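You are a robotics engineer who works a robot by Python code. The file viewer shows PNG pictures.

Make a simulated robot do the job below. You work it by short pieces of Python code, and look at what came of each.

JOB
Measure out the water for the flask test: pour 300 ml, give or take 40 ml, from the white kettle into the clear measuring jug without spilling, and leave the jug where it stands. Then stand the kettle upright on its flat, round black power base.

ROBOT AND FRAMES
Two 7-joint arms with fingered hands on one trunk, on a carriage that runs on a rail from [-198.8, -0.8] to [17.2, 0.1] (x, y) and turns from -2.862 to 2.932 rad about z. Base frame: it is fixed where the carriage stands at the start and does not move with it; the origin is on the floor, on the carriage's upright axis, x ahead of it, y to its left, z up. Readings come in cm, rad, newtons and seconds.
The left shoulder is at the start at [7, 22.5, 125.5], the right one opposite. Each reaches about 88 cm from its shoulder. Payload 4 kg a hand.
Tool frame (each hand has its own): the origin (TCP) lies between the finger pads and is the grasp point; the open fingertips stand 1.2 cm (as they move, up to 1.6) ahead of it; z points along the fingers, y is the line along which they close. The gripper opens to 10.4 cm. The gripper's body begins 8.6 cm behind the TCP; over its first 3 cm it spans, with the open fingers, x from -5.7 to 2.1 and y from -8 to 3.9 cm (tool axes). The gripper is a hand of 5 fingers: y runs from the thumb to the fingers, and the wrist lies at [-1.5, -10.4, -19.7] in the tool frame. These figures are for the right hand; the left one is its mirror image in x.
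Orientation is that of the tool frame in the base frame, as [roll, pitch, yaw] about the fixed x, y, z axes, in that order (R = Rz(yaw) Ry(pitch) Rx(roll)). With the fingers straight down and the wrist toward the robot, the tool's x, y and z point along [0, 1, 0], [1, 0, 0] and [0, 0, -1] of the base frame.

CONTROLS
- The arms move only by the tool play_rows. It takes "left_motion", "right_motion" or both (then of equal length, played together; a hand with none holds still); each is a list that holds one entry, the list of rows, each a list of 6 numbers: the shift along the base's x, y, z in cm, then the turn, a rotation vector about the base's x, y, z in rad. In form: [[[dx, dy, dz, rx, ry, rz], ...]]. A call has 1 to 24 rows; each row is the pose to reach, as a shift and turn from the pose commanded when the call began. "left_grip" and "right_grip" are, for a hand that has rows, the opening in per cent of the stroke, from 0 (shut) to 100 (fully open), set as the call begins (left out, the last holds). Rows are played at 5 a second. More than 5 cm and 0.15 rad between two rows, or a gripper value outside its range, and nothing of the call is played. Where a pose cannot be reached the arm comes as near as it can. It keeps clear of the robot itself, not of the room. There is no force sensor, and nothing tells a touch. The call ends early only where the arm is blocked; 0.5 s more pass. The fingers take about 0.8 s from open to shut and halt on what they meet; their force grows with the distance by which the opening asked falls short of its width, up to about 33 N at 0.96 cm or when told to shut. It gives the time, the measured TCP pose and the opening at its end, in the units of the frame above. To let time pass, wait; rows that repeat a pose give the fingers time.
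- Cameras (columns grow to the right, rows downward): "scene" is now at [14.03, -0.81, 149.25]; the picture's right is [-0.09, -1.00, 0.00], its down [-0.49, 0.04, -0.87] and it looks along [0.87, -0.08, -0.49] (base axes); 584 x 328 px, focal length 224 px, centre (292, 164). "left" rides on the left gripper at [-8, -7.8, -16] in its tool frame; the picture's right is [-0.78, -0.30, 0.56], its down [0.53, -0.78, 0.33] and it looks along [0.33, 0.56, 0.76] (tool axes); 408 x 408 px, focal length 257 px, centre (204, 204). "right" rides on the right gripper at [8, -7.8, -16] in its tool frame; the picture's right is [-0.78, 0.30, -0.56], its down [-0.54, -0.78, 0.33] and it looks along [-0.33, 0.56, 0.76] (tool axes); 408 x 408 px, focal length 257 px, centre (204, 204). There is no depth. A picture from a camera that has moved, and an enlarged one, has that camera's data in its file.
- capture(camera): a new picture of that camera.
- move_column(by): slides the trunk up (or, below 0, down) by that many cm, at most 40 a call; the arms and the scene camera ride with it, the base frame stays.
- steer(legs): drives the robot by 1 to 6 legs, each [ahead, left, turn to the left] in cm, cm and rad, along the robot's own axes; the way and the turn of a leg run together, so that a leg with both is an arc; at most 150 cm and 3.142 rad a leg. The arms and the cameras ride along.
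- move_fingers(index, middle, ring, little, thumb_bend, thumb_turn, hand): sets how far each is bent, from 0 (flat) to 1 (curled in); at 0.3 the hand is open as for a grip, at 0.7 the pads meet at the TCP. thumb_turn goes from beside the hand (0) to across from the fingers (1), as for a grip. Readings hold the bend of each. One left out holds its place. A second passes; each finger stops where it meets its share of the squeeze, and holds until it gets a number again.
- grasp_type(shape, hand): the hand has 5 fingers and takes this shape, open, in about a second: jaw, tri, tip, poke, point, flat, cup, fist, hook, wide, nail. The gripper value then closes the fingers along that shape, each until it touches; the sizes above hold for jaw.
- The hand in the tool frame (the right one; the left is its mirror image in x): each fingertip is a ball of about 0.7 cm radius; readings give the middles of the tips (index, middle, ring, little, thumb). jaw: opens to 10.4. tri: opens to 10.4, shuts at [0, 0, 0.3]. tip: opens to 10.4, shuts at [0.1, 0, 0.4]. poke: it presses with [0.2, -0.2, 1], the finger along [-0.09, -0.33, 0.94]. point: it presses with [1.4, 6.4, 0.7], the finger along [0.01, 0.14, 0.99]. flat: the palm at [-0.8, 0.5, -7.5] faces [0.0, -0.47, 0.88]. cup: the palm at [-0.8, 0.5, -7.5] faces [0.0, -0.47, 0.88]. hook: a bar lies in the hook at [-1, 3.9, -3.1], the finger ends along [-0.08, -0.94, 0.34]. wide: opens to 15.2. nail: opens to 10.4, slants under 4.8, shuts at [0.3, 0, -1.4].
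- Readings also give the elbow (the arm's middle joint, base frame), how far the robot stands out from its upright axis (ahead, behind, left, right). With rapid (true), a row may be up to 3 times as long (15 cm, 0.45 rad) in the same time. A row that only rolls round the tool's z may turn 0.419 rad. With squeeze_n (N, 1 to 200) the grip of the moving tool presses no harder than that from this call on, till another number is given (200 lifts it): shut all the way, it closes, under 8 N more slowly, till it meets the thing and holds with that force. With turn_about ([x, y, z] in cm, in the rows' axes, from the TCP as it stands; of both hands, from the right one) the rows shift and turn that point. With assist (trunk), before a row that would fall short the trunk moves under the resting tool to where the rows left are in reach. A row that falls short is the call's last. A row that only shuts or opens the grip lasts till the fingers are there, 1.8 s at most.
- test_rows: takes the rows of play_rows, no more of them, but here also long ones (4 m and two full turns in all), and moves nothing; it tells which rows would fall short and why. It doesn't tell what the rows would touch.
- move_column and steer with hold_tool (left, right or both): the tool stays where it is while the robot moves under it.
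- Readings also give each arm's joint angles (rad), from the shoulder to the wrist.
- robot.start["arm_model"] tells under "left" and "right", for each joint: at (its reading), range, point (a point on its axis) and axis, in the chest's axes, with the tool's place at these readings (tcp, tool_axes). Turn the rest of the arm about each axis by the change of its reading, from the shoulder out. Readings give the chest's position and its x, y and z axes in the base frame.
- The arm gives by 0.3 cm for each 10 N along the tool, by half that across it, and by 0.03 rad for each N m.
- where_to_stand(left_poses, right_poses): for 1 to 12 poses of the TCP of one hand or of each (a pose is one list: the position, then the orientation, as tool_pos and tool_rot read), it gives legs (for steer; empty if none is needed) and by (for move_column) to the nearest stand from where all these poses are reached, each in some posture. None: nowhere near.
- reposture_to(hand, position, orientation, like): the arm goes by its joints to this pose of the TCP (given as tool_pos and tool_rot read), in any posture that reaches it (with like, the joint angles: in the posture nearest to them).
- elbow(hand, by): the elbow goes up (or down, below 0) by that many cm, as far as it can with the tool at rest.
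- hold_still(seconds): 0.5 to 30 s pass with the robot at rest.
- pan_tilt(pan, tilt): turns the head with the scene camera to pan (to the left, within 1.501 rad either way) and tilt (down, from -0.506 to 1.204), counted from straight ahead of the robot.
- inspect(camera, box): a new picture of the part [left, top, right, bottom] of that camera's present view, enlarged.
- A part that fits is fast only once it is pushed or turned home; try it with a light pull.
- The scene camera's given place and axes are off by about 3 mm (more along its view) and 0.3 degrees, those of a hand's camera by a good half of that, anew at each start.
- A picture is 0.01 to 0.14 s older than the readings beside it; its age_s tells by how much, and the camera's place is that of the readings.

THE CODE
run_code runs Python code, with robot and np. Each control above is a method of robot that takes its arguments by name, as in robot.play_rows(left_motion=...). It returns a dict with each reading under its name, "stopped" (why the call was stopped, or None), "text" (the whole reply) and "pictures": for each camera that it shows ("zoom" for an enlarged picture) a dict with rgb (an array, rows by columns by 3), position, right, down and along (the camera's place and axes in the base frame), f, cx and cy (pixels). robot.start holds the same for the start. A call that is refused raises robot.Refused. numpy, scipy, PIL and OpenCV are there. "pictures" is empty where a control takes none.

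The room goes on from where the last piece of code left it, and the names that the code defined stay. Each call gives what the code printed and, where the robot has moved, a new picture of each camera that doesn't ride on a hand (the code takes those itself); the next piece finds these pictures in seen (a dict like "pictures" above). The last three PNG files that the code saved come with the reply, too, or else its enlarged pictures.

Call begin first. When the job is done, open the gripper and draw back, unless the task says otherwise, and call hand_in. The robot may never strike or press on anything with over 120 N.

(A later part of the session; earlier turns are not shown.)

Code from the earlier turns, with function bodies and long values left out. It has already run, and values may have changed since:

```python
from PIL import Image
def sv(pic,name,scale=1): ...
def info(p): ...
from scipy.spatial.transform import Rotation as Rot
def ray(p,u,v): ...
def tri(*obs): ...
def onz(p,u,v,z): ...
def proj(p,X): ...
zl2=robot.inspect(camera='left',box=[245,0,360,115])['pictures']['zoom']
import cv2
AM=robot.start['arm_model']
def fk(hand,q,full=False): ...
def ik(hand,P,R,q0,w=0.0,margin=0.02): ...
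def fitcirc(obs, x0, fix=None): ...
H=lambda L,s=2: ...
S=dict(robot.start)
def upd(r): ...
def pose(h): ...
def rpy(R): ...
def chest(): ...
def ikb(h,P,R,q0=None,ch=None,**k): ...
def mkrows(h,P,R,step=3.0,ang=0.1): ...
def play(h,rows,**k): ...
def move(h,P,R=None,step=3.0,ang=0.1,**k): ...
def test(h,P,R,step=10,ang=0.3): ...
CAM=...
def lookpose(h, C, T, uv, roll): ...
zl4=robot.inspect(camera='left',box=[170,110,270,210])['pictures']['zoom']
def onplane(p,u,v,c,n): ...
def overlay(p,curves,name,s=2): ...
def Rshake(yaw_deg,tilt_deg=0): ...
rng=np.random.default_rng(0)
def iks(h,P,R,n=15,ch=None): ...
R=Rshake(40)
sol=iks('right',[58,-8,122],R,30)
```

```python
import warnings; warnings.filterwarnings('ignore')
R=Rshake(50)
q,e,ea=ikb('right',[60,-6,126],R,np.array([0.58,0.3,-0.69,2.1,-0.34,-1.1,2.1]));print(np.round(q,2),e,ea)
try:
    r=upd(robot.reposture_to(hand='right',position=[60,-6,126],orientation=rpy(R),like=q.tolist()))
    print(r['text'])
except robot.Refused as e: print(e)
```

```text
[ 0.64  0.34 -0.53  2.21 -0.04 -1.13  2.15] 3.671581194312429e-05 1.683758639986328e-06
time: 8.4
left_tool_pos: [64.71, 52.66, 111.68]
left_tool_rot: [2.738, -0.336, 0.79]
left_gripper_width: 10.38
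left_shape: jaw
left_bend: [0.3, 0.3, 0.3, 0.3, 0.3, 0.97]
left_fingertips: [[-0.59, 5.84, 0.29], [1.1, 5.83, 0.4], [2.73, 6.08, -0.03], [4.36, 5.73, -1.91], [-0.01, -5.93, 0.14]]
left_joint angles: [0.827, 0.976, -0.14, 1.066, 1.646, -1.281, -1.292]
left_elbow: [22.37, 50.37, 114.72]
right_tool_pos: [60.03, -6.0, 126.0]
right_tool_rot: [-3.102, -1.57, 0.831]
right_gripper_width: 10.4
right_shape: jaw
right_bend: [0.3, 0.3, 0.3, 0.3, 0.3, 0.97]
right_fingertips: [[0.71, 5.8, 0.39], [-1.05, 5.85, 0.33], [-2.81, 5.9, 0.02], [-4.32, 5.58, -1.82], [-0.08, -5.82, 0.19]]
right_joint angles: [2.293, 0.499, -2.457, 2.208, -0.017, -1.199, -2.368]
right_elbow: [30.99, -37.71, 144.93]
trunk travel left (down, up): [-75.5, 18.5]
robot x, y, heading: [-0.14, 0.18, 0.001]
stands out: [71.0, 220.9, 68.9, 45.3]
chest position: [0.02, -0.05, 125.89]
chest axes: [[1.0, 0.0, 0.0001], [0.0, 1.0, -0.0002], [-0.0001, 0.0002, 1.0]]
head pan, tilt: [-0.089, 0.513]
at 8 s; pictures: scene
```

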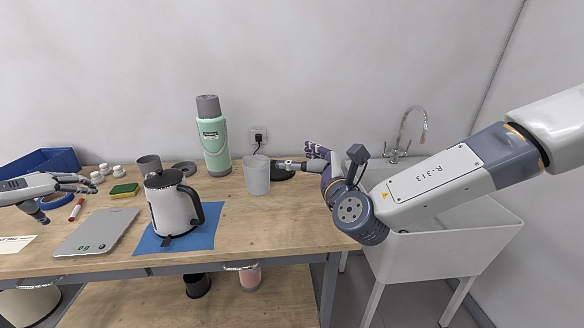

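```python
q0=np.array(S['right_joint angles']);q1=q.copy()
c,C=chest()
for t in np.linspace(0,1,7):
    qq=q0+(q1-q0)*t;P,R,pts,_=fk('right',qq,True)
    print(np.round(qq,2),np.round(C@P+c,1),'cam',np.round(C@(P+R@CAM['right'][0])+c,1),'wr',np.round(C@pts[5]+c,1),'el',np.round(C@pts[3]+c,1))
```

```text
[ 2.29  0.5  -2.46  2.21 -0.02 -1.2  -2.37] [ 60.   -6.  125.9] cam [ 43.7 -13.3 134. ] wr [ 39.3 -14.4 124.5] el [ 30.9 -37.7 144.9]
[ 2.02  0.47 -2.14  2.21 -0.02 -1.19 -1.61] [ 57.    1.4 125.8] cam [ 44.7 -13.6 128.1] wr [ 37.   -8.4 123.1] el [ 35.5 -36.5 138.4]
[ 1.74  0.45 -1.81  2.21 -0.03 -1.18 -0.86] [ 55.1   4.9 125.3] cam [ 43.1  -9.2 119.2] wr [ 34.9  -4.4 123.7] el [ 38.1 -35.5 130.8]
[ 1.47  0.42 -1.49  2.21 -0.03 -1.17 -0.11] [ 54.1   6.8 124.2] cam [ 38.   -0.6 115.9] wr [ 34.   -3.  125.4] el [ 38.7 -34.6 122.8]
[ 1.19  0.39 -1.17  2.21 -0.04 -1.15  0.65] [ 53.9   7.3 124.5] cam [ 34.6   5.2 122.4] wr [ 34.9  -4.3 126.9] el [ 37.1 -33.9 114.8]
[ 0.92  0.37 -0.85  2.21 -0.04 -1.14  1.4 ] [ 55.9   3.8 126.2] cam [ 37.5   0.9 132.1] wr [ 37.1  -8.3 126.9] el [ 33.4 -33.4 107.3]
[ 0.64  0.34 -0.53  2.21 -0.04 -1.13  2.15] [ 60.  -6. 126.] cam [ 43.7 -13.2 134. ] wr [ 39.3 -14.4 124.5] el [ 27.8 -33.  101. ]
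at 8 s; pictures: none, as the robot has not moved
```

```python
def goq(h,qq):
    c,C=chest();P,R=fk(h,qq)
    r=upd(robot.reposture_to(hand=h,position=(C@P+c).tolist(),orientation=rpy(C@R),like=[float(x) for x in qq]))
    print(np.round(qq,2),'->',S[h+'_joint angles'],S[h+'_tool_pos'],S['chest position'])
for t in (0.25,0.5,0.75,1.0):
    goq('right',q0+(q1-q0)*t)
```

```text
[ 1.88  0.46 -1.97  2.21 -0.02 -1.18 -1.24] -> [1.84, 0.475, -1.932, 2.21, -0.023, -1.182, -1.276] [55.96, 3.57, 125.69] [0.06, 0.05, 125.94]
[ 1.47  0.42 -1.49  2.21 -0.03 -1.17 -0.11] -> [1.669, 0.414, -1.684, 2.206, -0.03, -1.175, 0.105] [54.09, 6.88, 124.17] [-0.07, 0.05, 126.07]
[ 1.06  0.38 -1.01  2.21 -0.04 -1.15  1.02] -> [1.651, 0.529, -1.613, 2.21, -0.042, -1.173, 1.669] [54.43, 6.2, 125.44] [-0.02, 0.17, 126.16]
[ 0.64  0.34 -0.53  2.21 -0.04 -1.13  2.15] -> [2.309, 0.476, -2.471, 2.206, -0.007, -1.206, -2.347] [60.01, -5.81, 126.2] [-0.06, -0.0, 125.93]
at 20 s; pictures: scene
```

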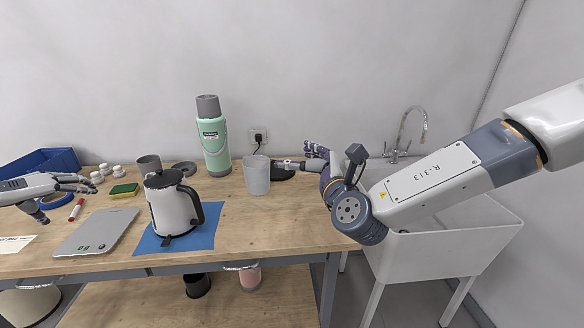

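```python
for t in (0.3,0.75):
    goq('right',q0+(q1-q0)*t)
r=upd(robot.elbow(hand='right',by=-18));print(r['text'])
print(test('right',[60,-6,126],Rshake(50)))
```

```text
[ 1.8   0.45 -1.88  2.21 -0.03 -1.18 -1.01] -> [1.752, 0.461, -1.843, 2.208, -0.033, -1.182, -1.052] [55.37, 4.5, 125.47] [-0.02, 0.1, 126.33]
[ 1.06  0.38 -1.01  2.21 -0.04 -1.15  1.02] -> [1.674, 0.525, -1.618, 2.208, -0.023, -1.175, 1.676] [54.49, 6.31, 125.84] [-0.0, -0.05, 126.12]
time: 27.1
left_tool_pos: [64.71, 52.64, 111.67]
left_tool_rot: [2.738, -0.336, 0.79]
left_gripper_width: 10.38
left_shape: jaw
left_bend: [0.3, 0.3, 0.3, 0.3, 0.3, 0.97]
left_fingertips: [[-0.59, 5.84, 0.29], [1.1, 5.83, 0.4], [2.73, 6.08, -0.03], [4.36, 5.73, -1.91], [-0.01, -5.93, 0.14]]
left_joint angles: [0.827, 0.974, -0.136, 1.066, 1.644, -1.283, -1.292]
left_elbow: [22.83, 50.53, 114.29]
right_tool_pos: [54.54, 6.29, 125.84]
right_tool_rot: [2.144, -0.019, 2.08]
right_gripper_width: 10.4
right_shape: jaw
right_bend: [0.3, 0.3, 0.3, 0.3, 0.3, 0.97]
right_fingertips: [[0.71, 5.8, 0.39], [-1.05, 5.85, 0.33], [-2.81, 5.9, 0.02], [-4.32, 5.58, -1.82], [-0.08, -5.82, 0.19]]
right_joint angles: [1.079, 0.382, -1.019, 2.206, -0.026, -1.159, 1.031]
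right_elbow: [35.86, -33.55, 111.61]
trunk travel left (down, up): [-75.5, 18.5]
robot x, y, heading: [-0.14, 0.18, 0.001]
stands out: [71.0, 220.9, 68.9, 40.8]
chest position: [0.09, -0.05, 126.06]
chest axes: [[1.0, 0.0, 0.0001], [0.0, 1.0, -0.0001], [-0.0001, 0.0001, 1.0]]
head pan, tilt: [-0.089, 0.513]
every row is in reach
right fingertips at the last pose, as now bent (base frame): [[64.6, -9.4, 126.5], [64.8, -9.4, 124.8], [64.5, -9.7, 123.1], [63.1, -11.0, 121.6], [55.6, -2.0, 125.9]]
at 27 s; pictures: scene
```

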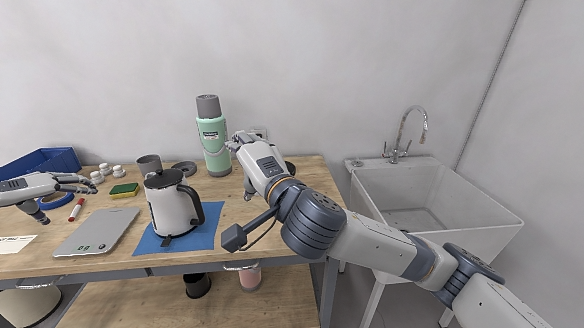

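```python
move('right',[58,0,122],Rshake(60));print(S['right_joint angles'],S['right_elbow'])
tips={}
for b in (0.0,0.15,0.3,0.45,0.6,0.7,0.8,0.9,1.0):
    r=upd(robot.move_fingers(index=b,middle=b,ring=b,little=b,thumb_bend=0.1,thumb_turn=0.3,hand='right'))
    tips[b]=r['right_fingertips'];print(b,r['right_bend'],r['right_fingertips'])
```

```text
right at [ 57.89   0.17 121.81] err [-0.11  0.17 -0.19] [0.003 0.003 0.003]
[0.496, 0.209, -0.52, 2.173, 0.016, -0.956, 1.972] [24.57, -28.24, 97.43]
0.0 [0.13, 0.04, 0.0, 0.07, 0.17, 0.57] [[1.0, 8.11, -0.93], [-1.1, 10.14, -1.53], [-3.38, 9.84, -2.39], [-5.13, 7.11, -3.09], [6.14, -7.15, -2.02]]
0.15 [0.15, 0.15, 0.07, 0.16, 0.22, 0.29] [[0.85, 7.93, -0.73], [-1.07, 8.55, -0.32], [-3.13, 8.92, -1.42], [-4.76, 6.79, -2.66], [9.25, -5.79, -4.77]]
0.3 [0.31, 0.3, 0.25, 0.31, 0.15, 0.29] [[0.63, 5.9, 0.24], [-1.05, 5.85, 0.42], [-2.77, 6.58, -0.09], [-4.31, 5.61, -1.91], [9.16, -6.04, -4.95]]
0.45 [0.44, 0.44, 0.45, 0.46, 0.14, 0.29] [[0.62, 4.04, 0.43], [-1.09, 3.98, 0.41], [-2.85, 3.96, -0.03], [-4.19, 3.83, -1.1], [9.16, -6.04, -4.95]]
0.6 [0.6, 0.6, 0.59, 0.46, 0.13, 0.29] [[0.58, 2.03, 0.4], [-1.12, 1.94, 0.4], [-2.78, 2.18, 0.05], [-4.75, 3.73, -1.08], [9.16, -6.04, -4.95]]
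0.7 [0.69, 0.7, 0.7, 0.66, 0.12, 0.29] [[0.5, 0.79, 0.33], [-1.12, 0.63, 0.41], [-2.78, 0.73, 0.01], [-4.49, 1.25, -1.1], [9.21, -6.1, -4.93]]
0.8 [0.79, 0.8, 0.8, 0.8, 0.11, 0.29] [[0.57, -1.12, -1.09], [-1.02, -0.91, -1.58], [-2.45, -1.18, -1.89], [-3.59, -0.94, -2.73], [9.21, -6.1, -4.93]]
0.9 [0.89, 0.9, 0.9, 0.9, 0.11, 0.29] [[0.45, -1.69, -3.5], [-0.86, -1.49, -3.9], [-2.39, -1.75, -4.33], [-3.46, -1.45, -4.87], [9.21, -6.1, -4.93]]
1.0 [0.99, 1.0, 1.0, 1.0, 0.1, 0.29] [[0.49, -0.77, -5.56], [-0.94, -0.67, -5.77], [-2.51, -1.01, -6.18], [-3.62, -0.98, -6.76], [9.21, -6.1, -4.93]]
at 42 s; pictures: scene
```

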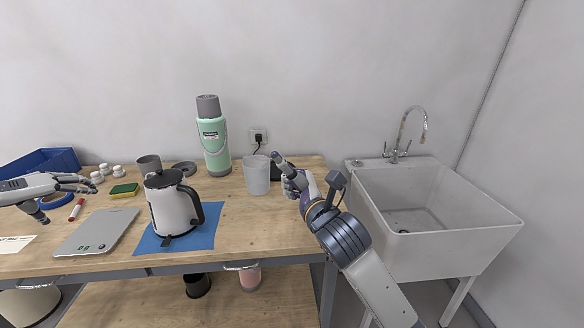

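```python
R=Rot.from_rotvec([0,-0.6,0]).as_matrix()@Rshake(95)
P=np.array([50,8,120.])
print(test('right',P,R)); print(ikb('right',P,R))
move('right',P,R);print(S['right_joint angles'],S['right_elbow'])
r=upd(robot.pan_tilt(pan=0.05,tilt=0.75))
```

```text
every row is in reach
right fingertips at the last pose, as now bent (base frame): [[49.5, 2.3, 120.3], [50.4, 2.1, 119.2], [51.1, 1.7, 117.8], [51.9, 1.2, 117.0], [40.2, 2.5, 124.5]]
(array([ 0.7548579 ,  0.56250763, -0.96779712,  1.97093448,  0.0307135 ,
       -0.00671052,  1.97998592]), np.float64(9.869168063587586e-05), np.float64(6.035827829209354e-06))
right at [ 50.12   7.97 120.12] err [ 0.12 -0.03  0.12] [ 0.002 -0.004  0.001]
[0.761, 0.567, -0.967, 1.969, 0.279, -0.002, 1.738] [28.18, -39.69, 105.21]
at 45 s; pictures: scene
```

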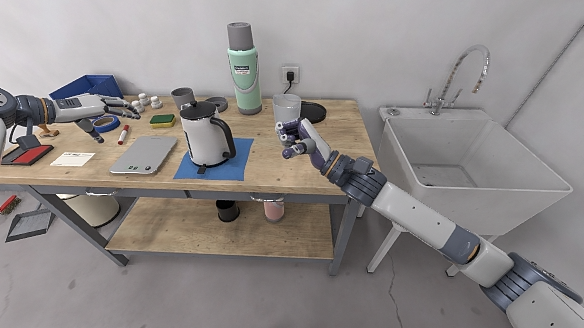

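```python
def rect(p,O,eu,ev,ur,vr,s=25,grid=True):
    # rectified image of plane O+u*eu+v*ev ; u to the right, v up
    us=np.arange(ur[0],ur[1],1/s);vs=np.arange(vr[1],vr[0],-1/s)
    U,V=np.meshgrid(us,vs);X=O+U[...,None]*eu+V[...,None]*ev
    uv=proj(p,X.reshape(-1,3)).reshape(U.shape+(2,)).astype('float32')-0.5
    im=cv2.remap(p['rgb'].astype('uint8'),uv[...,0],uv[...,1],cv2.INTER_CUBIC)
    if grid:
        for u in range(int(np.ceil(ur[0])),int(ur[1])+1):
            for v in range(int(np.ceil(vr[0])),int(vr[1])+1):
                cv2.circle(im,(int((u-ur[0])*s),int((vr[1]-v)*s)),3 if(u==0 and v==0) else 1,(255,0,0) if (u%5==0 or v%5==0) else (255,255,0),-1)
        for u in range(int(np.ceil(ur[0])),int(ur[1])+1):
            if u%2==0: cv2.putText(im,str(u),(int((u-ur[0])*s)-6,12),0,0.4,(0,255,0))
        for v in range(int(np.ceil(vr[0])),int(vr[1])+1):
            if v%2==0: cv2.putText(im,str(v),(2,int((vr[1]-v)*s)+4),0,0.4,(0,255,0))
    return im
LP={}
def zoomat(cam,X,half,base=None):
    p=robot.capture(camera=cam)['pictures'][cam];LP[cam]=p
    c=proj(p,X)[0];d=(np.array(X)-p['position'])@p['along'];h=half*p['f']/d
    Hh,W=p['rgb'].shape[:2]
    box=[int(max(0,c[0]-h)),int(max(0,c[1]-h)),int(min(W,c[0]+h)),int(min(Hh,c[1]+h))]
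    return robot.inspect(camera=cam,box=box)['pictures']['zoom']
def handview(x=0.6,s=25):
    P,R=pose('right');z=zoomat('scene',P+R@np.array([0,0,-5]),11)
    return rect(z,P+R[:,0]*x,R[:,1],R[:,2],(-9,11),(-15,4),s)
ims=[]
for b in (1.0,0.85,0.7,0.3):
    r=upd(robot.move_fingers(index=b,middle=b,ring=b,little=b,thumb_bend=0.0,thumb_turn=1.0,hand='right'))
    ims.append(handview())
r=upd(robot.grasp_type(shape='hook',hand='right'));print(r['right_bend'],r['right_fingertips'],r['right_gripper_width']);ims.append(handview())
r=play('right',[[0]*6]*3,right_grip=0);print(r['right_bend'],r['right_fingertips'],r['right_gripper_width']);ims.append(handview())
Image.fromarray(np.vstack([np.hstack(ims[:3]),np.hstack(ims[3:])])).save('a.png')
```

```text
[0.59, 0.52, 0.55, 0.61, 0.78, 0.15] [[0.77, 3.23, -1.63], [-0.93, 3.8, -0.99], [-2.87, 3.4, -1.42], [-4.8, 2.68, -2.67], [4.95, 4.95, -4.22]] 3.97
[1.0, 0.99, 0.97, 0.94, 0.82, 0.13] [[0.82, 0.25, -5.76], [-1.0, 0.2, -5.71], [-2.65, -0.03, -5.98], [-4.37, -0.21, -6.08], [3.93, 5.28, -4.41]] 0.09
at 55 s; pictures: scene, a.png
```

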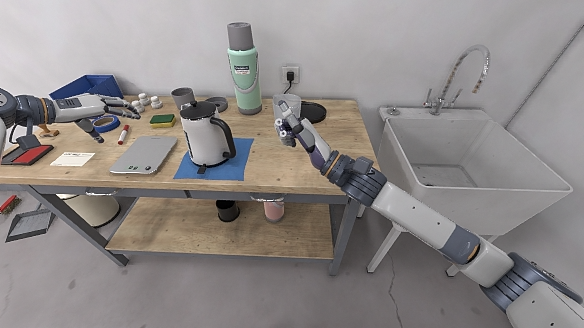

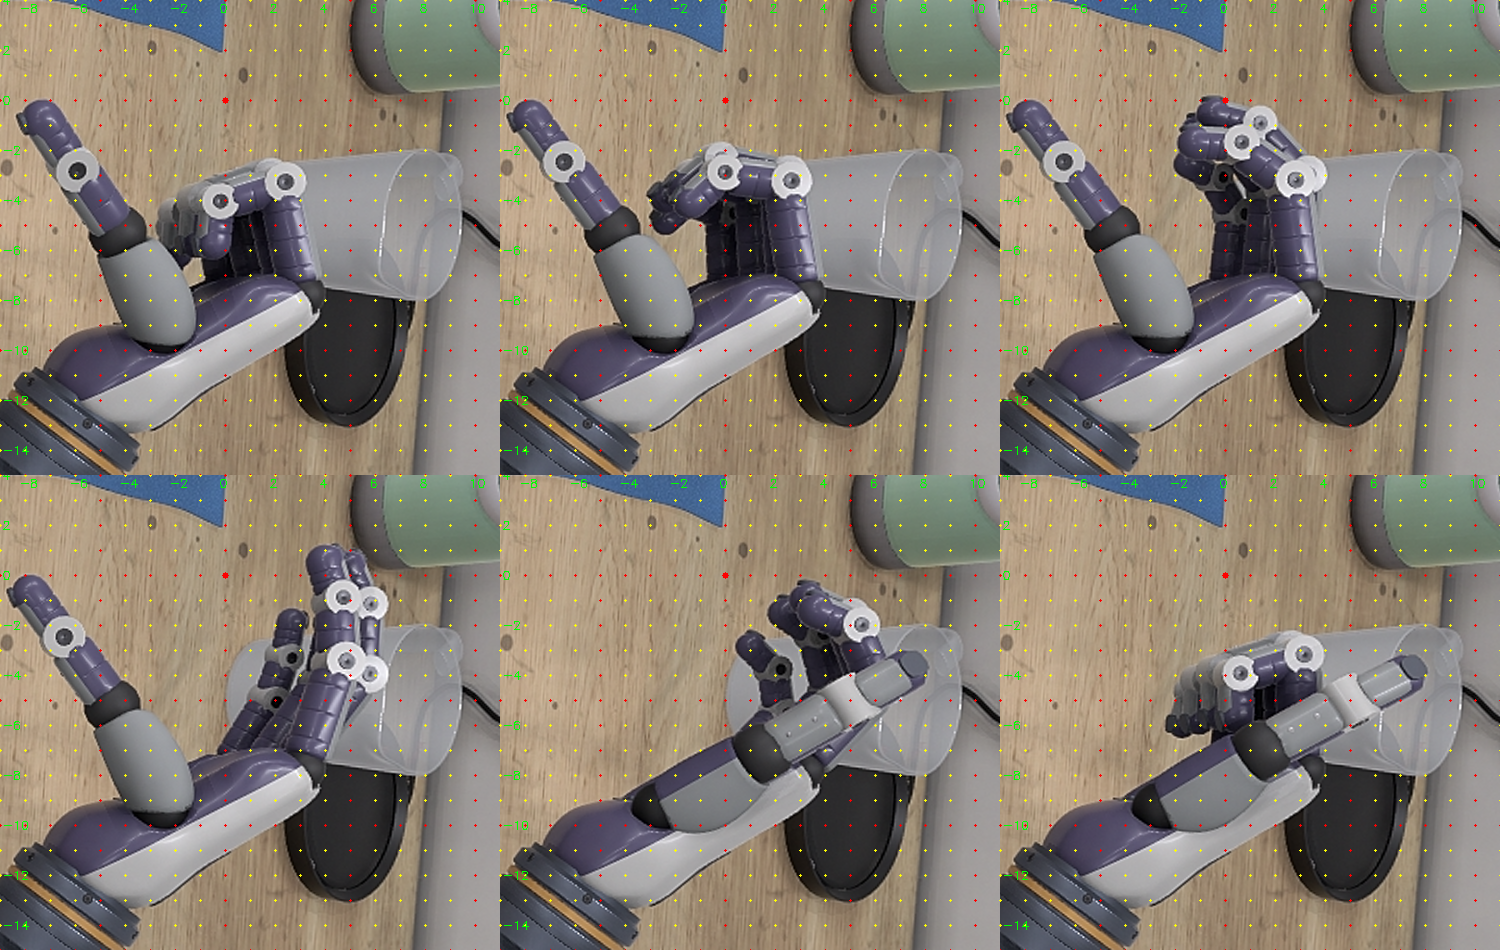

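```python
def Kframe(yaw,tilt=0):
    return Rot.from_euler('ZY',[yaw,tilt],degrees=True).as_matrix()  # x=spout dir, y=left, z=up
G_R=Rshake(0,-3.8)   # tool axes in kettle frame
print(np.round(G_R,3))
G_R=Rot.from_euler('Y',3.8,degrees=True).as_matrix()@Rshake(0)
G_P=np.array([-12.15,0,13.6])-G_R@np.array([0,0.7,-5.8])
LIP=np.array([7.8,0,18.8])
def toolfromK(O,RK): return np.array(O)+RK@G_P,RK@G_R
def pourK(yaw,tilt,lipz,back=2.0,J=np.array([98.3,6.5,0])):
    RK=Kframe(yaw,tilt);f=Kframe(yaw)[:,0]
    return J-f*back+np.array([0,0,lipz])-RK@LIP,RK
def seq(py=60,by=60):
    L=[([78.5,34.9,90.7],Kframe(60.5)),([78.5,34.9,97],Kframe(60.5,-5)),([80,12,99],Kframe(py,-5))]
    L+=[pourK(py,t,z,b) for t,z,b in((0,116,9),(20,114,6),(40,111,3),(60,109,2),(80,107,2),(95,107,2),(60,109,2),(20,114,6),(0,116,9))]
    L+=[([100,-12,100],Kframe(by)),([113.3,-2.8,100],Kframe(by)),([113.3,-2.8,91.5],Kframe(by))]
    return [toolfromK(*k) for k in L]
rg=np.array(AM['right']['range'])
for hd in(0,0.3,0.5,0.7):
  for cz in(115,125):
    ch=(np.array([16,0,cz]),Rot.from_euler('z',hd).as_matrix());q=np.array([0.9,0.3,-0.9,1.4,0,-0.8,1.8]);out=[]
    for P,R in seq():
        q,e,ea=ikb('right',P,R,q,ch=ch,w=0.1);out.append((q.copy(),e,ea))
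    print(hd,cz,'err',np.round([o[1] for o in out],1),'\n  min',np.round(np.min([o[0] for o in out],0),2),'max',np.round(np.max([o[0] for o in out],0),2))
```

```text
[[-0.066  0.     0.998]
 [ 0.    -1.     0.   ]
 [ 0.998  0.     0.066]]
0 115 err [ 0.   0.   0.   0.   0.   0.   0.   1.   5.7  4.6 14.6 15.8  8.7  1.4
  2. ] 
  min [ 0.7  -0.36 -1.21  0.05 -0.65 -1.53 -0.18] max [ 1.94  0.74 -0.3   2.04  2.01 -0.31  2.47]
0 125 err [ 0.   0.   0.   0.   0.   0.   0.   0.   3.8  6.6 15.3 14.1  7.7  2.2
  3.9] 
  min [ 0.62 -0.38 -1.44  0.05 -0.87 -1.46 -0.56] max [ 1.81  0.8  -0.3   1.94  2.46 -0.3   2.77]
0.3 115 err [ 0.   0.   0.   0.   0.   0.   0.   0.   1.5  8.7 18.1 19.  12.3  0.
  0. ] 
  min [ 0.34 -0.08 -1.14  0.05 -0.65 -1.85 -0.2 ] max [ 1.97  1.12 -0.11  2.29  1.98 -0.4   2.42]
0.3 125 err [0. 0. 0. 0. 0. 0. 0. 0. 0. 0. 0. 0. 0. 0. 0.] 
  min [ 0.11 -0.01 -1.21  0.45 -0.85 -1.78 -0.01] max [ 1.75  1.2   0.01  2.18  1.69 -0.27  2.91]
0.5 115 err [0.  0.  0.  0.  0.  0.  0.  0.  3.4 0.  0.  0.  0.  2.  4.5] 
  min [-1.13  0.09 -0.71  1.03 -0.66 -1.86  1.18] max [ 0.6   2.55  1.59  2.44  1.64 -0.07  2.98]
0.5 125 err [0.  0.  0.  0.  0.  0.  0.  0.  1.7 0.  0.  0.  0.  0.  0. ] 
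  min [-1.13  0.16 -0.84  0.89 -0.84 -1.68  1.34] max [0.94 2.55 1.32 2.32 1.52 0.08 2.84]
0.7 115 err [0.  0.  2.1 0.  0.  0.  0.  0.  0.  0.  0.  0.  0.  0.  0. ] 
  min [-0.87  0.24 -0.54  0.95 -0.66 -1.81  1.17] max [ 0.52  2.44  1.21  2.49  1.32 -0.36  2.36]
0.7 125 err [0. 0. 0. 0. 0. 0. 0. 0. 0. 0. 0. 0. 0. 0. 0.] 
  min [-1.13  0.31 -0.62  1.07 -0.85 -1.8   1.34] max [0.35 2.28 1.33 2.43 1.17 0.07 2.82]
at 55 s; pictures: none, as the robot has not moved
```

```python
def jac(h,q):
    P,R,pts,ax=fk(h,q,True)
    return P,R,np.vstack([np.cross(ax,P-pts).T,30*ax.T]),pts
def ikn(h,P,R,q,it=12,pref=None,gain=0.1):
    rg=np.array(AM[h]['range']);mid=rg.mean(1);half=(rg[:,1]-rg[:,0])/2;q=q.copy()
    for i in range(it):
        p,r,J,pts=jac(h,q);e=np.r_[P-p,30*Rot.from_matrix(R@r.T).as_rotvec()]
        Ji=J.T@np.linalg.inv(J@J.T+0.5*np.eye(6));g=-((q-mid)/half)**5*gain if pref is None else (pref-q)*gain
        dq=Ji@e+(np.eye(7)-np.linalg.pinv(J)@J)@g*(i<it-3)
        q=np.clip(q+dq*min(1,0.3/max(1e-9,np.abs(dq).max())),rg[:,0]+0.02,rg[:,1]-0.02)
    p,r,J,pts=jac(h,q)
    return q,np.linalg.norm(P-p)+30*np.linalg.norm(Rot.from_matrix(R@r.T).as_rotvec()),pts
def follow(h,poses,q,ch,n=4):
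    c,C=ch;out=[]
    for i in range(3):q,e,pts=ikn(h,C.T@(poses[0][0]-c),C.T@poses[0][1],q)
    out.append((q,e,pts@C.T+c))
    for (P0,R0),(P1,R1) in zip(poses[:-1],poses[1:]):
        w=Rot.from_matrix(R1@R0.T).as_rotvec()
        for t in np.arange(1,n+1)/n:
            q,e,pts=ikn(h,C.T@(P0+(P1-P0)*t-c),C.T@Rot.from_rotvec(w*t).as_matrix()@R0,q,it=8)
        out.append((q,e,pts@C.T+c))
    return out
for hd in(0.15,0.35,0.55):
  for cz in(115,125):
    ch=(np.array([16,0,cz]),Rot.from_euler('z',hd).as_matrix())
    out=follow('right',seq(),np.array([0.9,0.3,-0.9,1.4,0,-0.8,1.8]),ch)
    print(hd,cz,'err',np.round([o[1] for o in out],1),'\n  min',np.round(np.min([o[0] for o in out],0),2),'max',np.round(np.max([o[0] for o in out],0),2))
    if hd==0.35:
        for o in out: print('     ',np.round(o[0],2),np.round(o[2][3]),np.round(o[2][5]))
```

```text
0.15 115 err [  0.    0.    0.    0.    0.    0.    0.    0.    6.5 172.3 118.9 130.1
 138.2 131.4 146.5] 
  min [ 0.52 -0.38 -1.31  0.05 -0.67 -1.96 -2.98] max [ 2.95  0.71  0.23  2.17  2.3  -0.69  2.4 ]
0.15 125 err [  0.    0.    0.    0.    0.    0.    0.    0.    3.  158.7 136.5 129.1
 148.3 147.  145.7] 
  min [ 0.28 -0.38 -1.28  0.05 -0.95 -1.99 -2.98] max [ 2.95  0.78  0.14  2.06  2.15 -0.42  2.56]
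0.35 115 err [0.  0.  0.  0.  0.  0.  0.  0.  2.  0.  0.  4.9 0.  0.  0. ] 
  min [ 0.2  -0.12 -1.41  0.39 -0.69 -1.82  0.91] max [ 1.95  1.47  0.17  2.33  1.03 -0.06  2.98]
      [ 0.54 -0.1  -0.72  1.73 -0.69 -1.02  2.31] [46. -8. 87.] [ 56.  18. 104.]
      [ 0.58 -0.12 -0.69  1.8  -0.68 -1.04  2.28] [47. -7. 88.] [ 55.  17. 108.]
      [ 0.36  0.32 -0.29  2.33 -0.14 -1.07  2.04] [ 46. -24.  85.] [ 57.  -6. 110.]
      [ 0.2   0.79  0.17  2.05  0.6  -0.72  1.81] [ 45. -39.  92.] [ 67. -25. 110.]
      [ 0.59  0.94 -0.08  2.    0.71 -1.16  1.73] [ 52. -40.  99.] [ 69. -22. 120.]
      [ 1.11  0.87 -0.47  1.8   0.74 -1.54  1.59] [ 59. -35. 106.] [ 72. -16. 128.]
      [ 1.53  0.71 -0.84  1.47  0.78 -1.76  1.43] [ 63. -29. 115.] [ 77.  -9. 136.]
      [ 1.83  0.44 -1.21  0.98  0.85 -1.82  1.22] [ 63. -20. 124.] [ 82.   0. 139.]
      [ 1.95  0.1  -1.41  0.39  0.85 -1.78  0.91] [ 60.  -9. 128.] [ 85.   7. 141.]
      [ 1.78  0.81 -1.26  1.47  1.03 -1.59  1.57] [ 61. -32. 121.] [ 77.  -9. 136.]
      [ 1.32  1.39 -1.13  2.    0.76 -0.79  2.21] [ 49. -47. 114.] [ 69. -22. 120.]
      [ 0.73  1.47 -0.84  2.05 -0.11 -0.5   2.98] [ 46. -49. 112.] [ 67. -25. 110.]
      [ 0.85  1.27 -0.73  1.63  0.57 -0.29  2.34] [ 50. -46. 109.] [ 77. -29. 113.]
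      [ 1.29  0.79 -1.05  0.96  0.99 -0.2   1.76] [ 61. -32. 109.] [ 91. -20. 113.]
      [ 1.14  0.75 -1.    0.9   0.99 -0.06  1.7 ] [ 61. -31. 105.] [ 91. -20. 105.]
0.35 125 err [0. 0. 0. 0. 0. 0. 0. 0. 0. 0. 0. 0. 0. 0. 0.] 
  min [ 0.01 -0.15 -1.33  0.62 -0.94 -1.8   1.07] max [1.76 1.38 0.05 2.21 0.9  0.19 2.85]
      [ 0.35 -0.13 -0.66  1.58 -0.94 -0.76  2.48] [41. -9. 94.] [ 56.  18. 104.]
      [ 0.36 -0.15 -0.63  1.69 -0.91 -0.77  2.43] [41. -8. 94.] [ 55.  17. 108.]
      [ 0.1   0.31 -0.3   2.21 -0.33 -0.74  2.17] [ 39. -26.  93.] [ 57.  -6. 110.]
      [ 0.01  0.82  0.05  1.96  0.34 -0.41  2.04] [ 41. -41. 102.] [ 67. -25. 110.]
      [ 0.31  0.99 -0.12  2.01  0.56 -0.88  1.86] [ 47. -43. 108.] [ 69. -22. 120.]
      [ 0.82  0.9  -0.43  1.88  0.64 -1.35  1.65] [ 55. -38. 111.] [ 72. -16. 128.]
      [ 1.24  0.74 -0.74  1.61  0.66 -1.68  1.48] [ 61. -31. 118.] [ 77.  -9. 136.]
      [ 1.57  0.52 -1.08  1.19  0.72 -1.8   1.31] [ 64. -23. 126.] [ 82.   0. 139.]
      [ 1.76  0.2  -1.33  0.62  0.78 -1.77  1.07] [ 63. -12. 132.] [ 86.   8. 141.]
      [ 1.53  0.88 -1.2   1.61  0.9  -1.5   1.66] [ 61. -34. 125.] [ 77.  -9. 136.]
      [ 0.95  1.38 -1.03  2.01  0.4  -0.65  2.46] [ 48. -47. 121.] [ 69. -22. 120.]
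      [ 0.04  1.11 -0.19  1.96 -0.22 -0.39  2.85] [ 43. -46. 110.] [ 67. -25. 110.]
      [ 0.45  1.09 -0.41  1.57  0.39 -0.19  2.28] [ 49. -44. 111.] [ 77. -29. 113.]
      [ 1.14  0.74 -1.05  0.88  0.77 -0.02  1.95] [ 61. -31. 115.] [ 91. -20. 113.]
      [ 1.08  0.65 -1.15  0.67  0.84  0.19  1.92] [ 61. -28. 113.] [ 91. -20. 105.]
0.55 115 err [ 0.   0.   0.   0.   0.   0.   0.   0.  13.2  0.   0.   0.   0.   0.
  0. ] 
  min [-0.94 -0.02 -0.55  0.78 -0.7  -1.72  1.13] max [ 0.84  2.55  1.01  2.47  1.67 -0.24  2.26]
0.55 125 err [ 0.   0.   0.   0.   0.   0.   0.   0.   0.   0.   0.   8.1 17.2 54.6
  0. ] 
  min [-0.42 -0.06 -2.55  0.95 -0.93 -1.91  1.18] max [2.73 2.11 0.52 2.35 0.96 0.06 2.98]
at 55 s; pictures: none, as the robot has not moved
```

```python
for py in(70,80,90):
  for hd,cz in((0.35,126),(0.45,126)):
    ch=(np.array([16,0,cz]),Rot.from_euler('z',hd).as_matrix())
    out=follow('right',seq(py,65),np.array([0.9,0.3,-0.9,1.4,0,-0.8,1.8]),ch)
    print(py,hd,cz,'err',np.round([o[1] for o in out],1),'\n  min',np.round(np.min([o[0] for o in out],0),2),'max',np.round(np.max([o[0] for o in out],0),2))
move('right',[52,-18,124],Rshake(50))
r=upd(robot.steer(legs=[[16,0,0],[0,0,0.35]]));print(r['text'])
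r=upd(robot.pan_tilt(pan=-0.15,tilt=0.65))
```

```text
70 0.35 126 err [0. 0. 0. 0. 0. 0. 0. 0. 0. 0. 0. 0. 0. 0. 0.] 
  min [ 0.13 -0.16 -1.62  0.38 -0.97 -1.67  0.98] max [ 1.75  1.36 -0.28  2.14  1.    0.45  2.51]
70 0.45 126 err [ 0.   0.   0.   0.   0.   0.   0.   0.   0.   0.   0.  64.5 63.4 78.4
 79.3] 
  min [-0.19 -0.11 -2.46  0.71 -1.85 -1.77  1.01] max [1.87 1.56 0.07 2.21 0.99 0.01 2.98]
80 0.35 126 err [ 0.   0.   0.   0.   0.  67.3 73.9 79.9 84.4 74.  67.1  0.   0.   0.
  0. ] 
  min [ 0.22 -0.26 -2.55  0.38 -0.97 -0.74  2.01] max [ 2.95  1.55 -0.36  2.03  0.88  0.48  2.98]
80 0.45 126 err [ 0.   0.   0.   0.   7.1 70.3 80.6 86.7 89.3 82.3 69.4  0.   0.   0.
  0. ] 
  min [ 0.04 -0.15 -2.55  0.63 -1.69 -0.76  1.37] max [ 2.95  1.64 -0.16  2.18  1.73  0.56  2.98]
90 0.35 126 err [ 0.   0.   0.   0.   0.  11.1 59.  73.5 77.5 61.5  0.   0.   0.   0.
  0. ] 
  min [ 0.34 -0.16 -2.55  0.38 -0.97 -0.74  1.21] max [ 2.85  1.24 -0.62  1.89  1.69  0.83  2.98]
90 0.45 126 err [ 0.   0.   0.   0.   1.7 28.4 76.2 82.1 84.4 76.4  0.   0.   0.   0.
  0. ] 
  min [ 0.19 -0.11 -2.55  0.64 -0.96 -0.76  1.35] max [ 2.95  1.44 -0.37  1.98  1.71  0.82  2.98]
right at [ 52.11 -18.06 124.04] err [ 0.11 -0.06  0.04] [-0.004  0.002 -0.   ]
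time: 60.1
left_tool_pos: [57.87, 72.04, 111.52]
left_tool_rot: [2.741, -0.336, 1.148]
left_gripper_width: 10.38
left_shape: jaw
left_bend: [0.3, 0.3, 0.3, 0.3, 0.3, 0.97]
left_fingertips: [[-0.59, 5.84, 0.29], [1.1, 5.83, 0.4], [2.73, 6.08, -0.03], [4.36, 5.73, -1.91], [-0.01, -5.93, 0.14]]
left_joint angles: [0.826, 0.974, -0.136, 1.068, 1.644, -1.283, -1.29]
left_elbow: [18.92, 55.07, 114.33]
right_tool_pos: [70.88, 1.38, 124.01]
right_tool_rot: [2.996, -1.567, 1.366]
right_gripper_width: 0.01
right_shape: hook
right_bend: [1.0, 1.0, 1.0, 1.0, 0.82, 0.13]
right_fingertips: [[0.8, -0.07, -6.52], [-1.02, -0.19, -6.75], [-2.69, -0.49, -7.48], [-4.43, -0.38, -7.28], [3.93, 5.28, -4.41]]
right_joint angles: [0.246, 0.658, -0.119, 2.494, 0.248, -0.995, 2.112]
right_elbow: [45.48, -34.74, 100.21]
trunk travel left (down, up): [-75.5, 18.5]
robot x, y, heading: [15.5, -0.01, 0.356]
stands out: [71.1, 226.4, 93.6, 50.6]
chest position: [15.65, 0.05, 125.87]
chest axes: [[0.937, 0.3494, -0.0001], [-0.3494, 0.937, -0.0003], [-0.0001, 0.0003, 1.0]]
head pan, tilt: [0.052, 0.75]
at 61 s; pictures: scene
```

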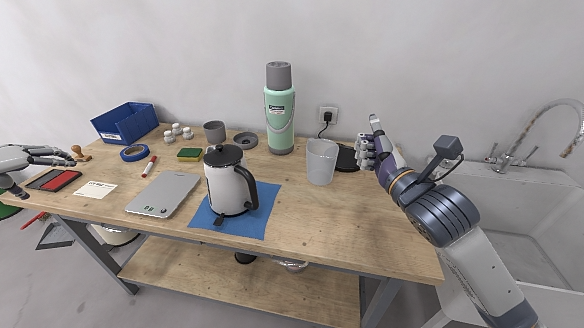

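```python
zk2=zoomat('scene',[76,31,101],15);sv(zk2,'a.png',2)
zj2=zoomat('scene',[102,3,97],12);sv(zj2,'b.png',2)
for Cp in([98,-24,112.],[92,-24,112.]):
  for uv in((120,130),(200,90)):
    for roll in np.arange(-1.5,1.6,0.5):
        P,R=lookpose('right',np.array(Cp),[101,2,98],uv,roll)
        q,e,ea=ikb('right',P,R,np.array([1.1,0.7,-1.0,1.0,0.5,0,1.5]))
        if e<0.1: print(Cp,uv,roll,np.round(P,1),np.round(R[:,2],2),np.round(q,2),round(e,2),round(ea,3))
```

```text
[98, -24, 112.0] (120, 130) 1.5 [ 91.1 -11.   99.2] [-0.46  0.88 -0.1 ] [ 1.16  0.56 -0.24  0.15  1.47 -1.58  0.37] 0.01 0.0
[92, -24, 112.0] (120, 130) 1.0 [ 91.1 -12.1  96.5] [-0.37  0.86 -0.36] [ 1.38  0.87 -2.04  0.71  0.06  0.99  2.98] 0.0 0.0
[92, -24, 112.0] (120, 130) 1.5 [88.2 -9.5 99.5] [-0.25  0.96 -0.09] [ 0.83  0.98 -0.9   1.07  2.28 -0.98  0.78] 0.0 0.0
[92, -24, 112.0] (200, 90) 1.0 [87.  -9.9 99.5] [-0.58  0.8  -0.14] [ 1.27  0.78 -1.87  0.53  0.06  1.37  2.97] 0.0 0.0
[92, -24, 112.0] (200, 90) 1.5 [ 86.2  -7.1 104.1] [-0.37  0.91  0.19] [ 0.74  0.86 -0.65  0.99  2.41 -1.18  0.65] 0.0 0.0
at 61 s; pictures: a.png, b.png
```

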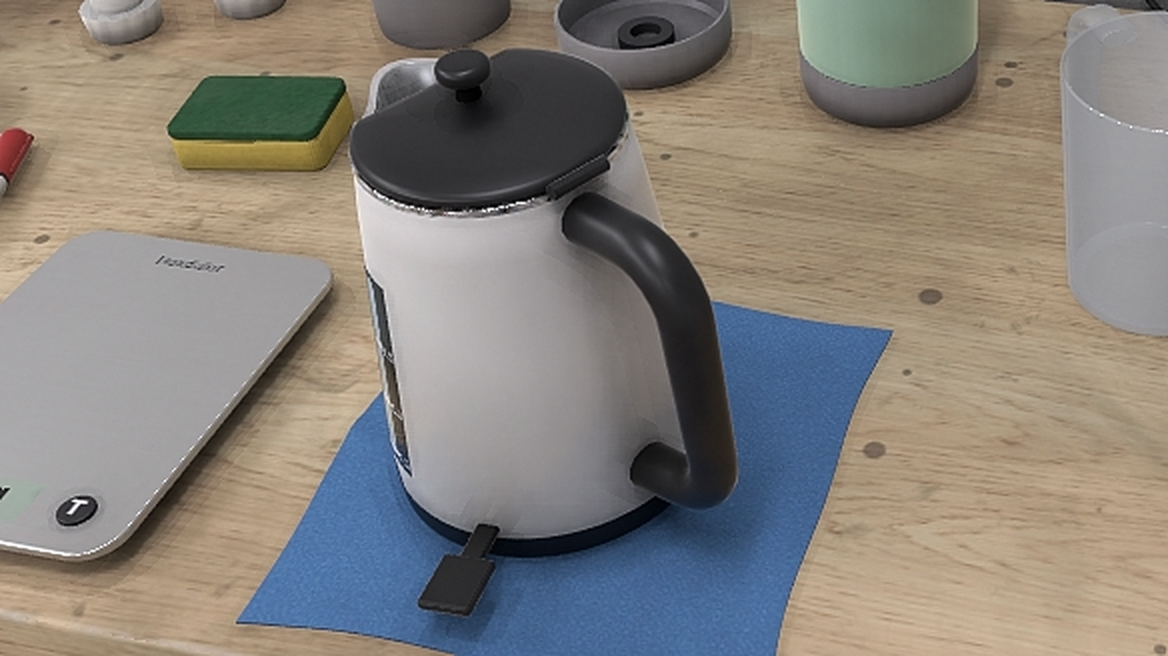

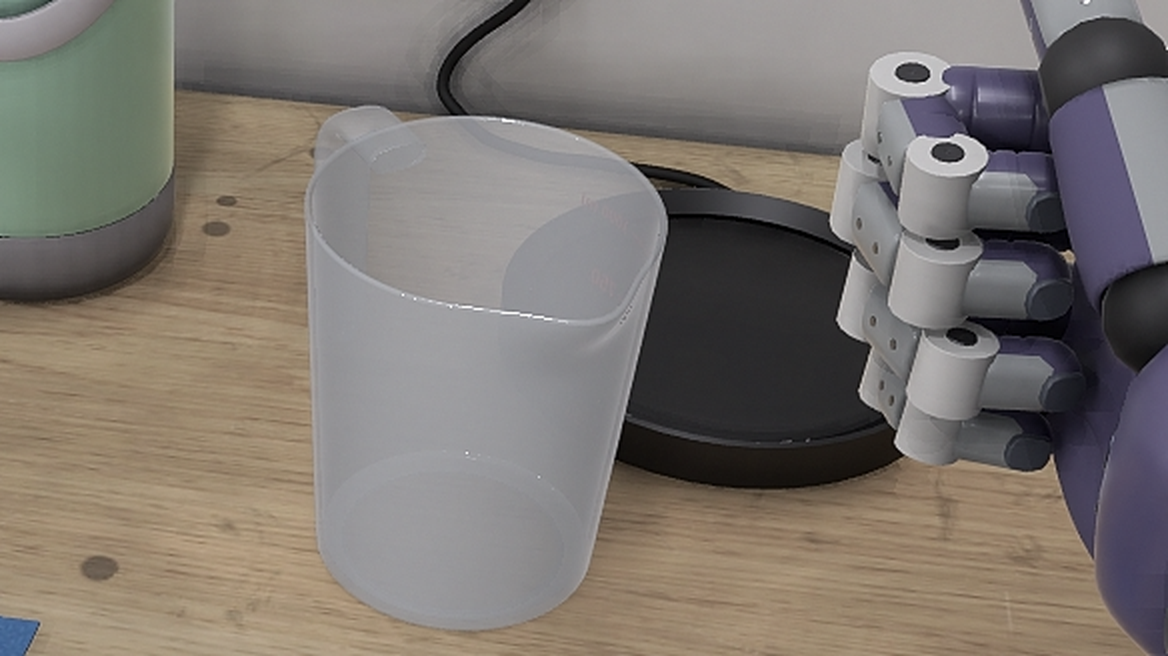

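```python
def redenh(p,s=2,sig=0.8):
    im=p['rgb'].astype('float32');d=im[...,0]-im[...,1]
    d=cv2.GaussianBlur(d,(0,0),sig)-cv2.GaussianBlur(d,(0,0),8)
    d=np.clip(128-d*25,0,255).astype('uint8')
    return cv2.resize(d,None,fx=s,fy=s,interpolation=cv2.INTER_CUBIC)
Image.fromarray(redenh(zl2)).save('a.png');Image.fromarray(redenh(zj2)).save('b.png')
for Cp in([80,22,128.],[76,22,130.]):
  for uv in((285,130),):
    for roll in np.arange(-1.5,1.6,0.5):
        P,R=lookpose('left',np.array(Cp),[101,2,98],uv,roll)
        q,e,ea=ikb('left',P,R)
        print(Cp,uv,roll,np.round(P,1),np.round(R[:,2],2),np.round(q,2),round(e,2),round(ea,3))
```

```text
[80, 22, 128.0] (285, 130) -1.5 [ 79.9  10.5 112.2] [ 0.17 -0.92 -0.34] [ 1.19  0.14 -0.9   1.26  1.23 -1.28  1.89] 0.0 0.0
[80, 22, 128.0] (285, 130) -1.0 [ 80.6  14.8 109.9] [-0.04 -0.83 -0.55] [ 1.31  0.21 -1.08  1.11  1.42 -1.17  1.28] 0.0 0.0
[80, 22, 128.0] (285, 130) -0.5 [ 83.3  18.8 109. ] [-0.15 -0.63 -0.76] [ 1.32  0.09 -0.91  0.83  1.32 -1.24  0.59] 0.0 0.0
[80, 22, 128.0] (285, 130) 0.0 [ 87.2  21.7 109.9] [-0.13 -0.36 -0.92] [ 1.54 -0.18 -0.62  0.16  1.15 -1.19 -0.26] 0.0 0.0
[80, 22, 128.0] (285, 130) 0.5 [ 91.4  22.6 112.2] [ 0.03 -0.09 -1.  ] [ 1.62 -0.19 -1.17  0.12  1.7  -1.09 -0.74] 2.22 0.053
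[80, 22, 128.0] (285, 130) 1.0 [ 94.9  21.5 115.4] [ 0.27  0.1  -0.96] [ 1.67 -0.23 -1.34  0.12  1.87 -1.03 -1.19] 3.6 0.082
[80, 22, 128.0] (285, 130) 1.5 [ 96.8  18.5 118.7] [ 0.54  0.18 -0.82] [ 1.7  -0.28 -1.26  0.12  1.8  -1.01 -1.64] 3.83 0.084
[76, 22, 130.0] (285, 130) -1.5 [ 77.1  10.4 114.4] [ 0.25 -0.91 -0.33] [ 1.32  0.3  -1.14  1.48  1.32 -1.14  2.17] 0.01 0.0
[76, 22, 130.0] (285, 130) -1.0 [ 77.5  14.6 112. ] [ 0.03 -0.84 -0.54] [ 1.19  0.25 -0.9   1.37  1.2  -1.29  1.49] 0.0 0.0
[76, 22, 130.0] (285, 130) -0.5 [ 79.8  18.9 111.1] [-0.09 -0.65 -0.76] [ 1.25  0.22 -0.89  1.17  1.22 -1.28  0.85] 0.0 0.0
[76, 22, 130.0] (285, 130) 0.0 [ 83.4  22.1 111.9] [-0.08 -0.38 -0.92] [ 1.34  0.1  -0.81  0.89  1.18 -1.28  0.2 ] 0.0 0.0
[76, 22, 130.0] (285, 130) 0.5 [ 87.5  23.4 114.3] [ 0.05 -0.1  -0.99] [ 1.5  -0.05 -0.77  0.51  1.18 -1.22 -0.45] 0.0 0.0
[76, 22, 130.0] (285, 130) 1.0 [ 91.   22.6 117.6] [ 0.27  0.12 -0.96] [ 1.71 -0.21 -1.21  0.12  1.72 -1.09 -1.09] 0.65 0.015
[76, 22, 130.0] (285, 130) 1.5 [ 93.2  19.8 121. ] [ 0.53  0.22 -0.82] [ 1.74 -0.27 -1.05  0.12  1.55 -1.08 -1.53] 1.05 0.024
at 61 s; pictures: a.png, b.png
```

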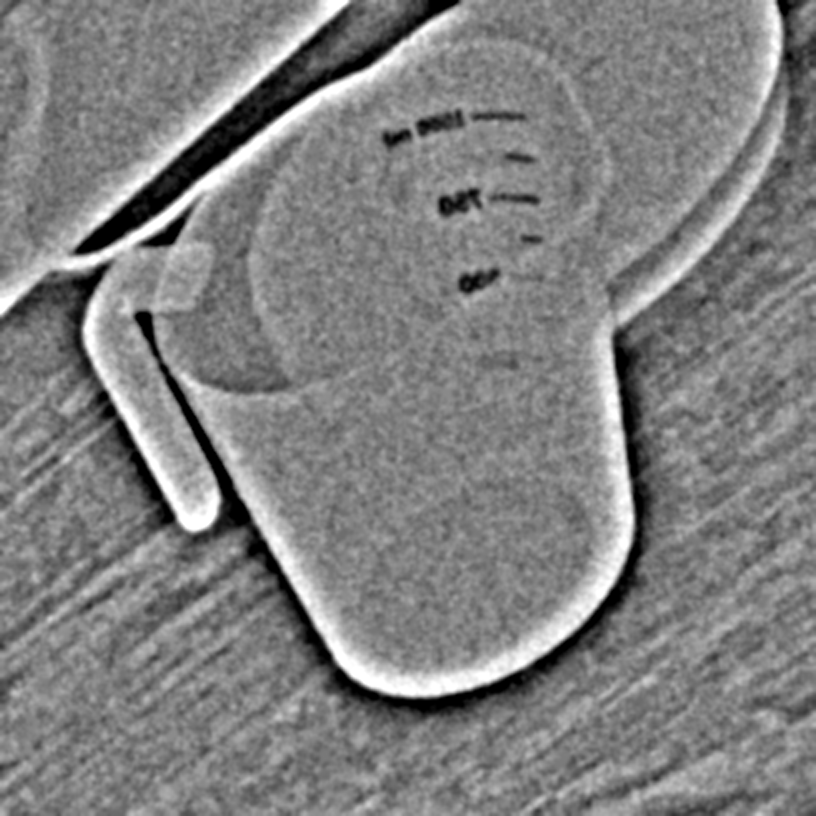

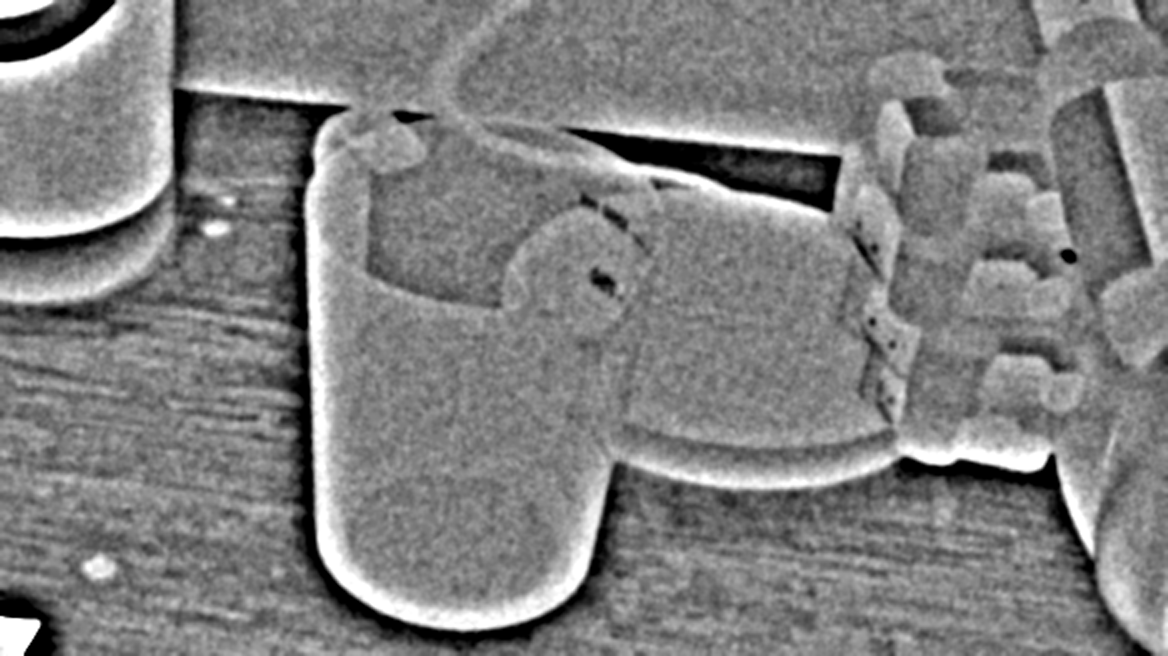

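```python
move('right',[88,-16,116],Rshake(72));print(S['right_joint angles'],S['right_elbow'])
r2=robot.capture(camera='right')['pictures']['right'];sv(r2,'a.png',2)
P,R=lookpose('left',np.array([82,21,137.]),[101,2,98],(285,130),-0.3);print(P,ikb('left',P,R))
move('left',[58,60,128])
print(test('left',P,R))
```

```text
right at [ 88.04 -15.93 116.11] err [0.04 0.07 0.11] [-0.005 -0.003  0.002]
[0.117, 1.288, -0.216, 1.758, 0.902, 0.042, 1.941] [44.48, -47.82, 116.44]
[ 84.44036471  21.25816769 117.63978385] (array([ 1.71703776, -0.18496681, -1.11092856,  0.11943337,  1.54913504,
       -1.39467771,  0.11538313]), np.float64(0.306755938527133), np.float64(0.007595560421622961))
left at [ 57.99  60.18 128.23] err [-0.01  0.18  0.23] [0.002 0.    0.   ]
left hand would fall short: row 5 (row 5: the arm is stretched; short by 0.5 cm and 0.017 rad; the last pose is in reach with the trunk moved by 5.0 cm; with assist the robot looks for a place from which the rows are in reach)
left fingertips at the last pose, as now bent (base frame): [[90.1, 20.3, 115.9], [90.0, 21.8, 115.1], [90.0, 23.5, 114.7], [90.1, 25.6, 115.8], [78.8, 21.2, 119.0]]
at 65 s; pictures: scene, a.png
```

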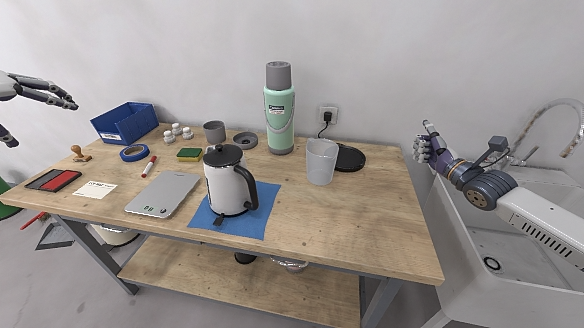

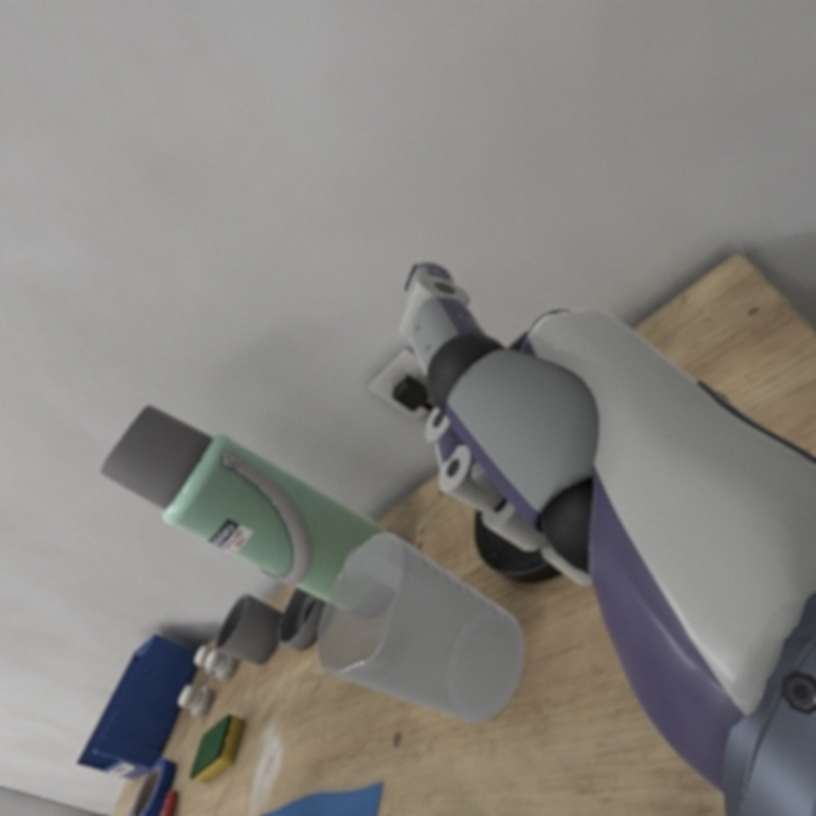

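```python
zr2=zoomat('right',[100,5,97],12)
P,R=lookpose('left',np.array([80,19,138.]),[101,2,98],(285,130),-0.7);print(P,ikb('left',P,R))
move('left',[66,38,130],R)
print(test('left',P,R))
move('left',P,R)
l3=robot.capture(camera='left')['pictures']['left'];sv(l3,'a.png',2)
zl5=zoomat('left',[99,5,98],10);sv(zl5,'b.png',2);Image.fromarray(redenh(zl5)).save('c.png')
zl6=zoomat('left',[113,-3,91],11)
```

```text
[ 79.80161416  16.55515656 118.63964402] (array([ 1.448571  ,  0.05654631, -0.84315612,  0.96852252,  1.18838875,
       -1.56277062,  1.07465296]), np.float64(0.0013955719291462764), np.float64(4.149753609619492e-05))
left at [ 66.02  37.78 129.88] err [ 0.02 -0.22 -0.12] [0.003 0.002 0.   ]
every row is in reach
left fingertips at the last pose, as now bent (base frame): [[85.0, 17.8, 116.1], [84.2, 18.9, 115.1], [83.5, 20.4, 114.5], [82.7, 22.6, 115.3], [74.9, 14.7, 121.1]]
left at [ 79.87  16.44 118.47] err [ 0.07 -0.12 -0.17] [ 0.001 -0.002  0.002]
at 72 s; pictures: scene, a.png, b.png, c.png
```

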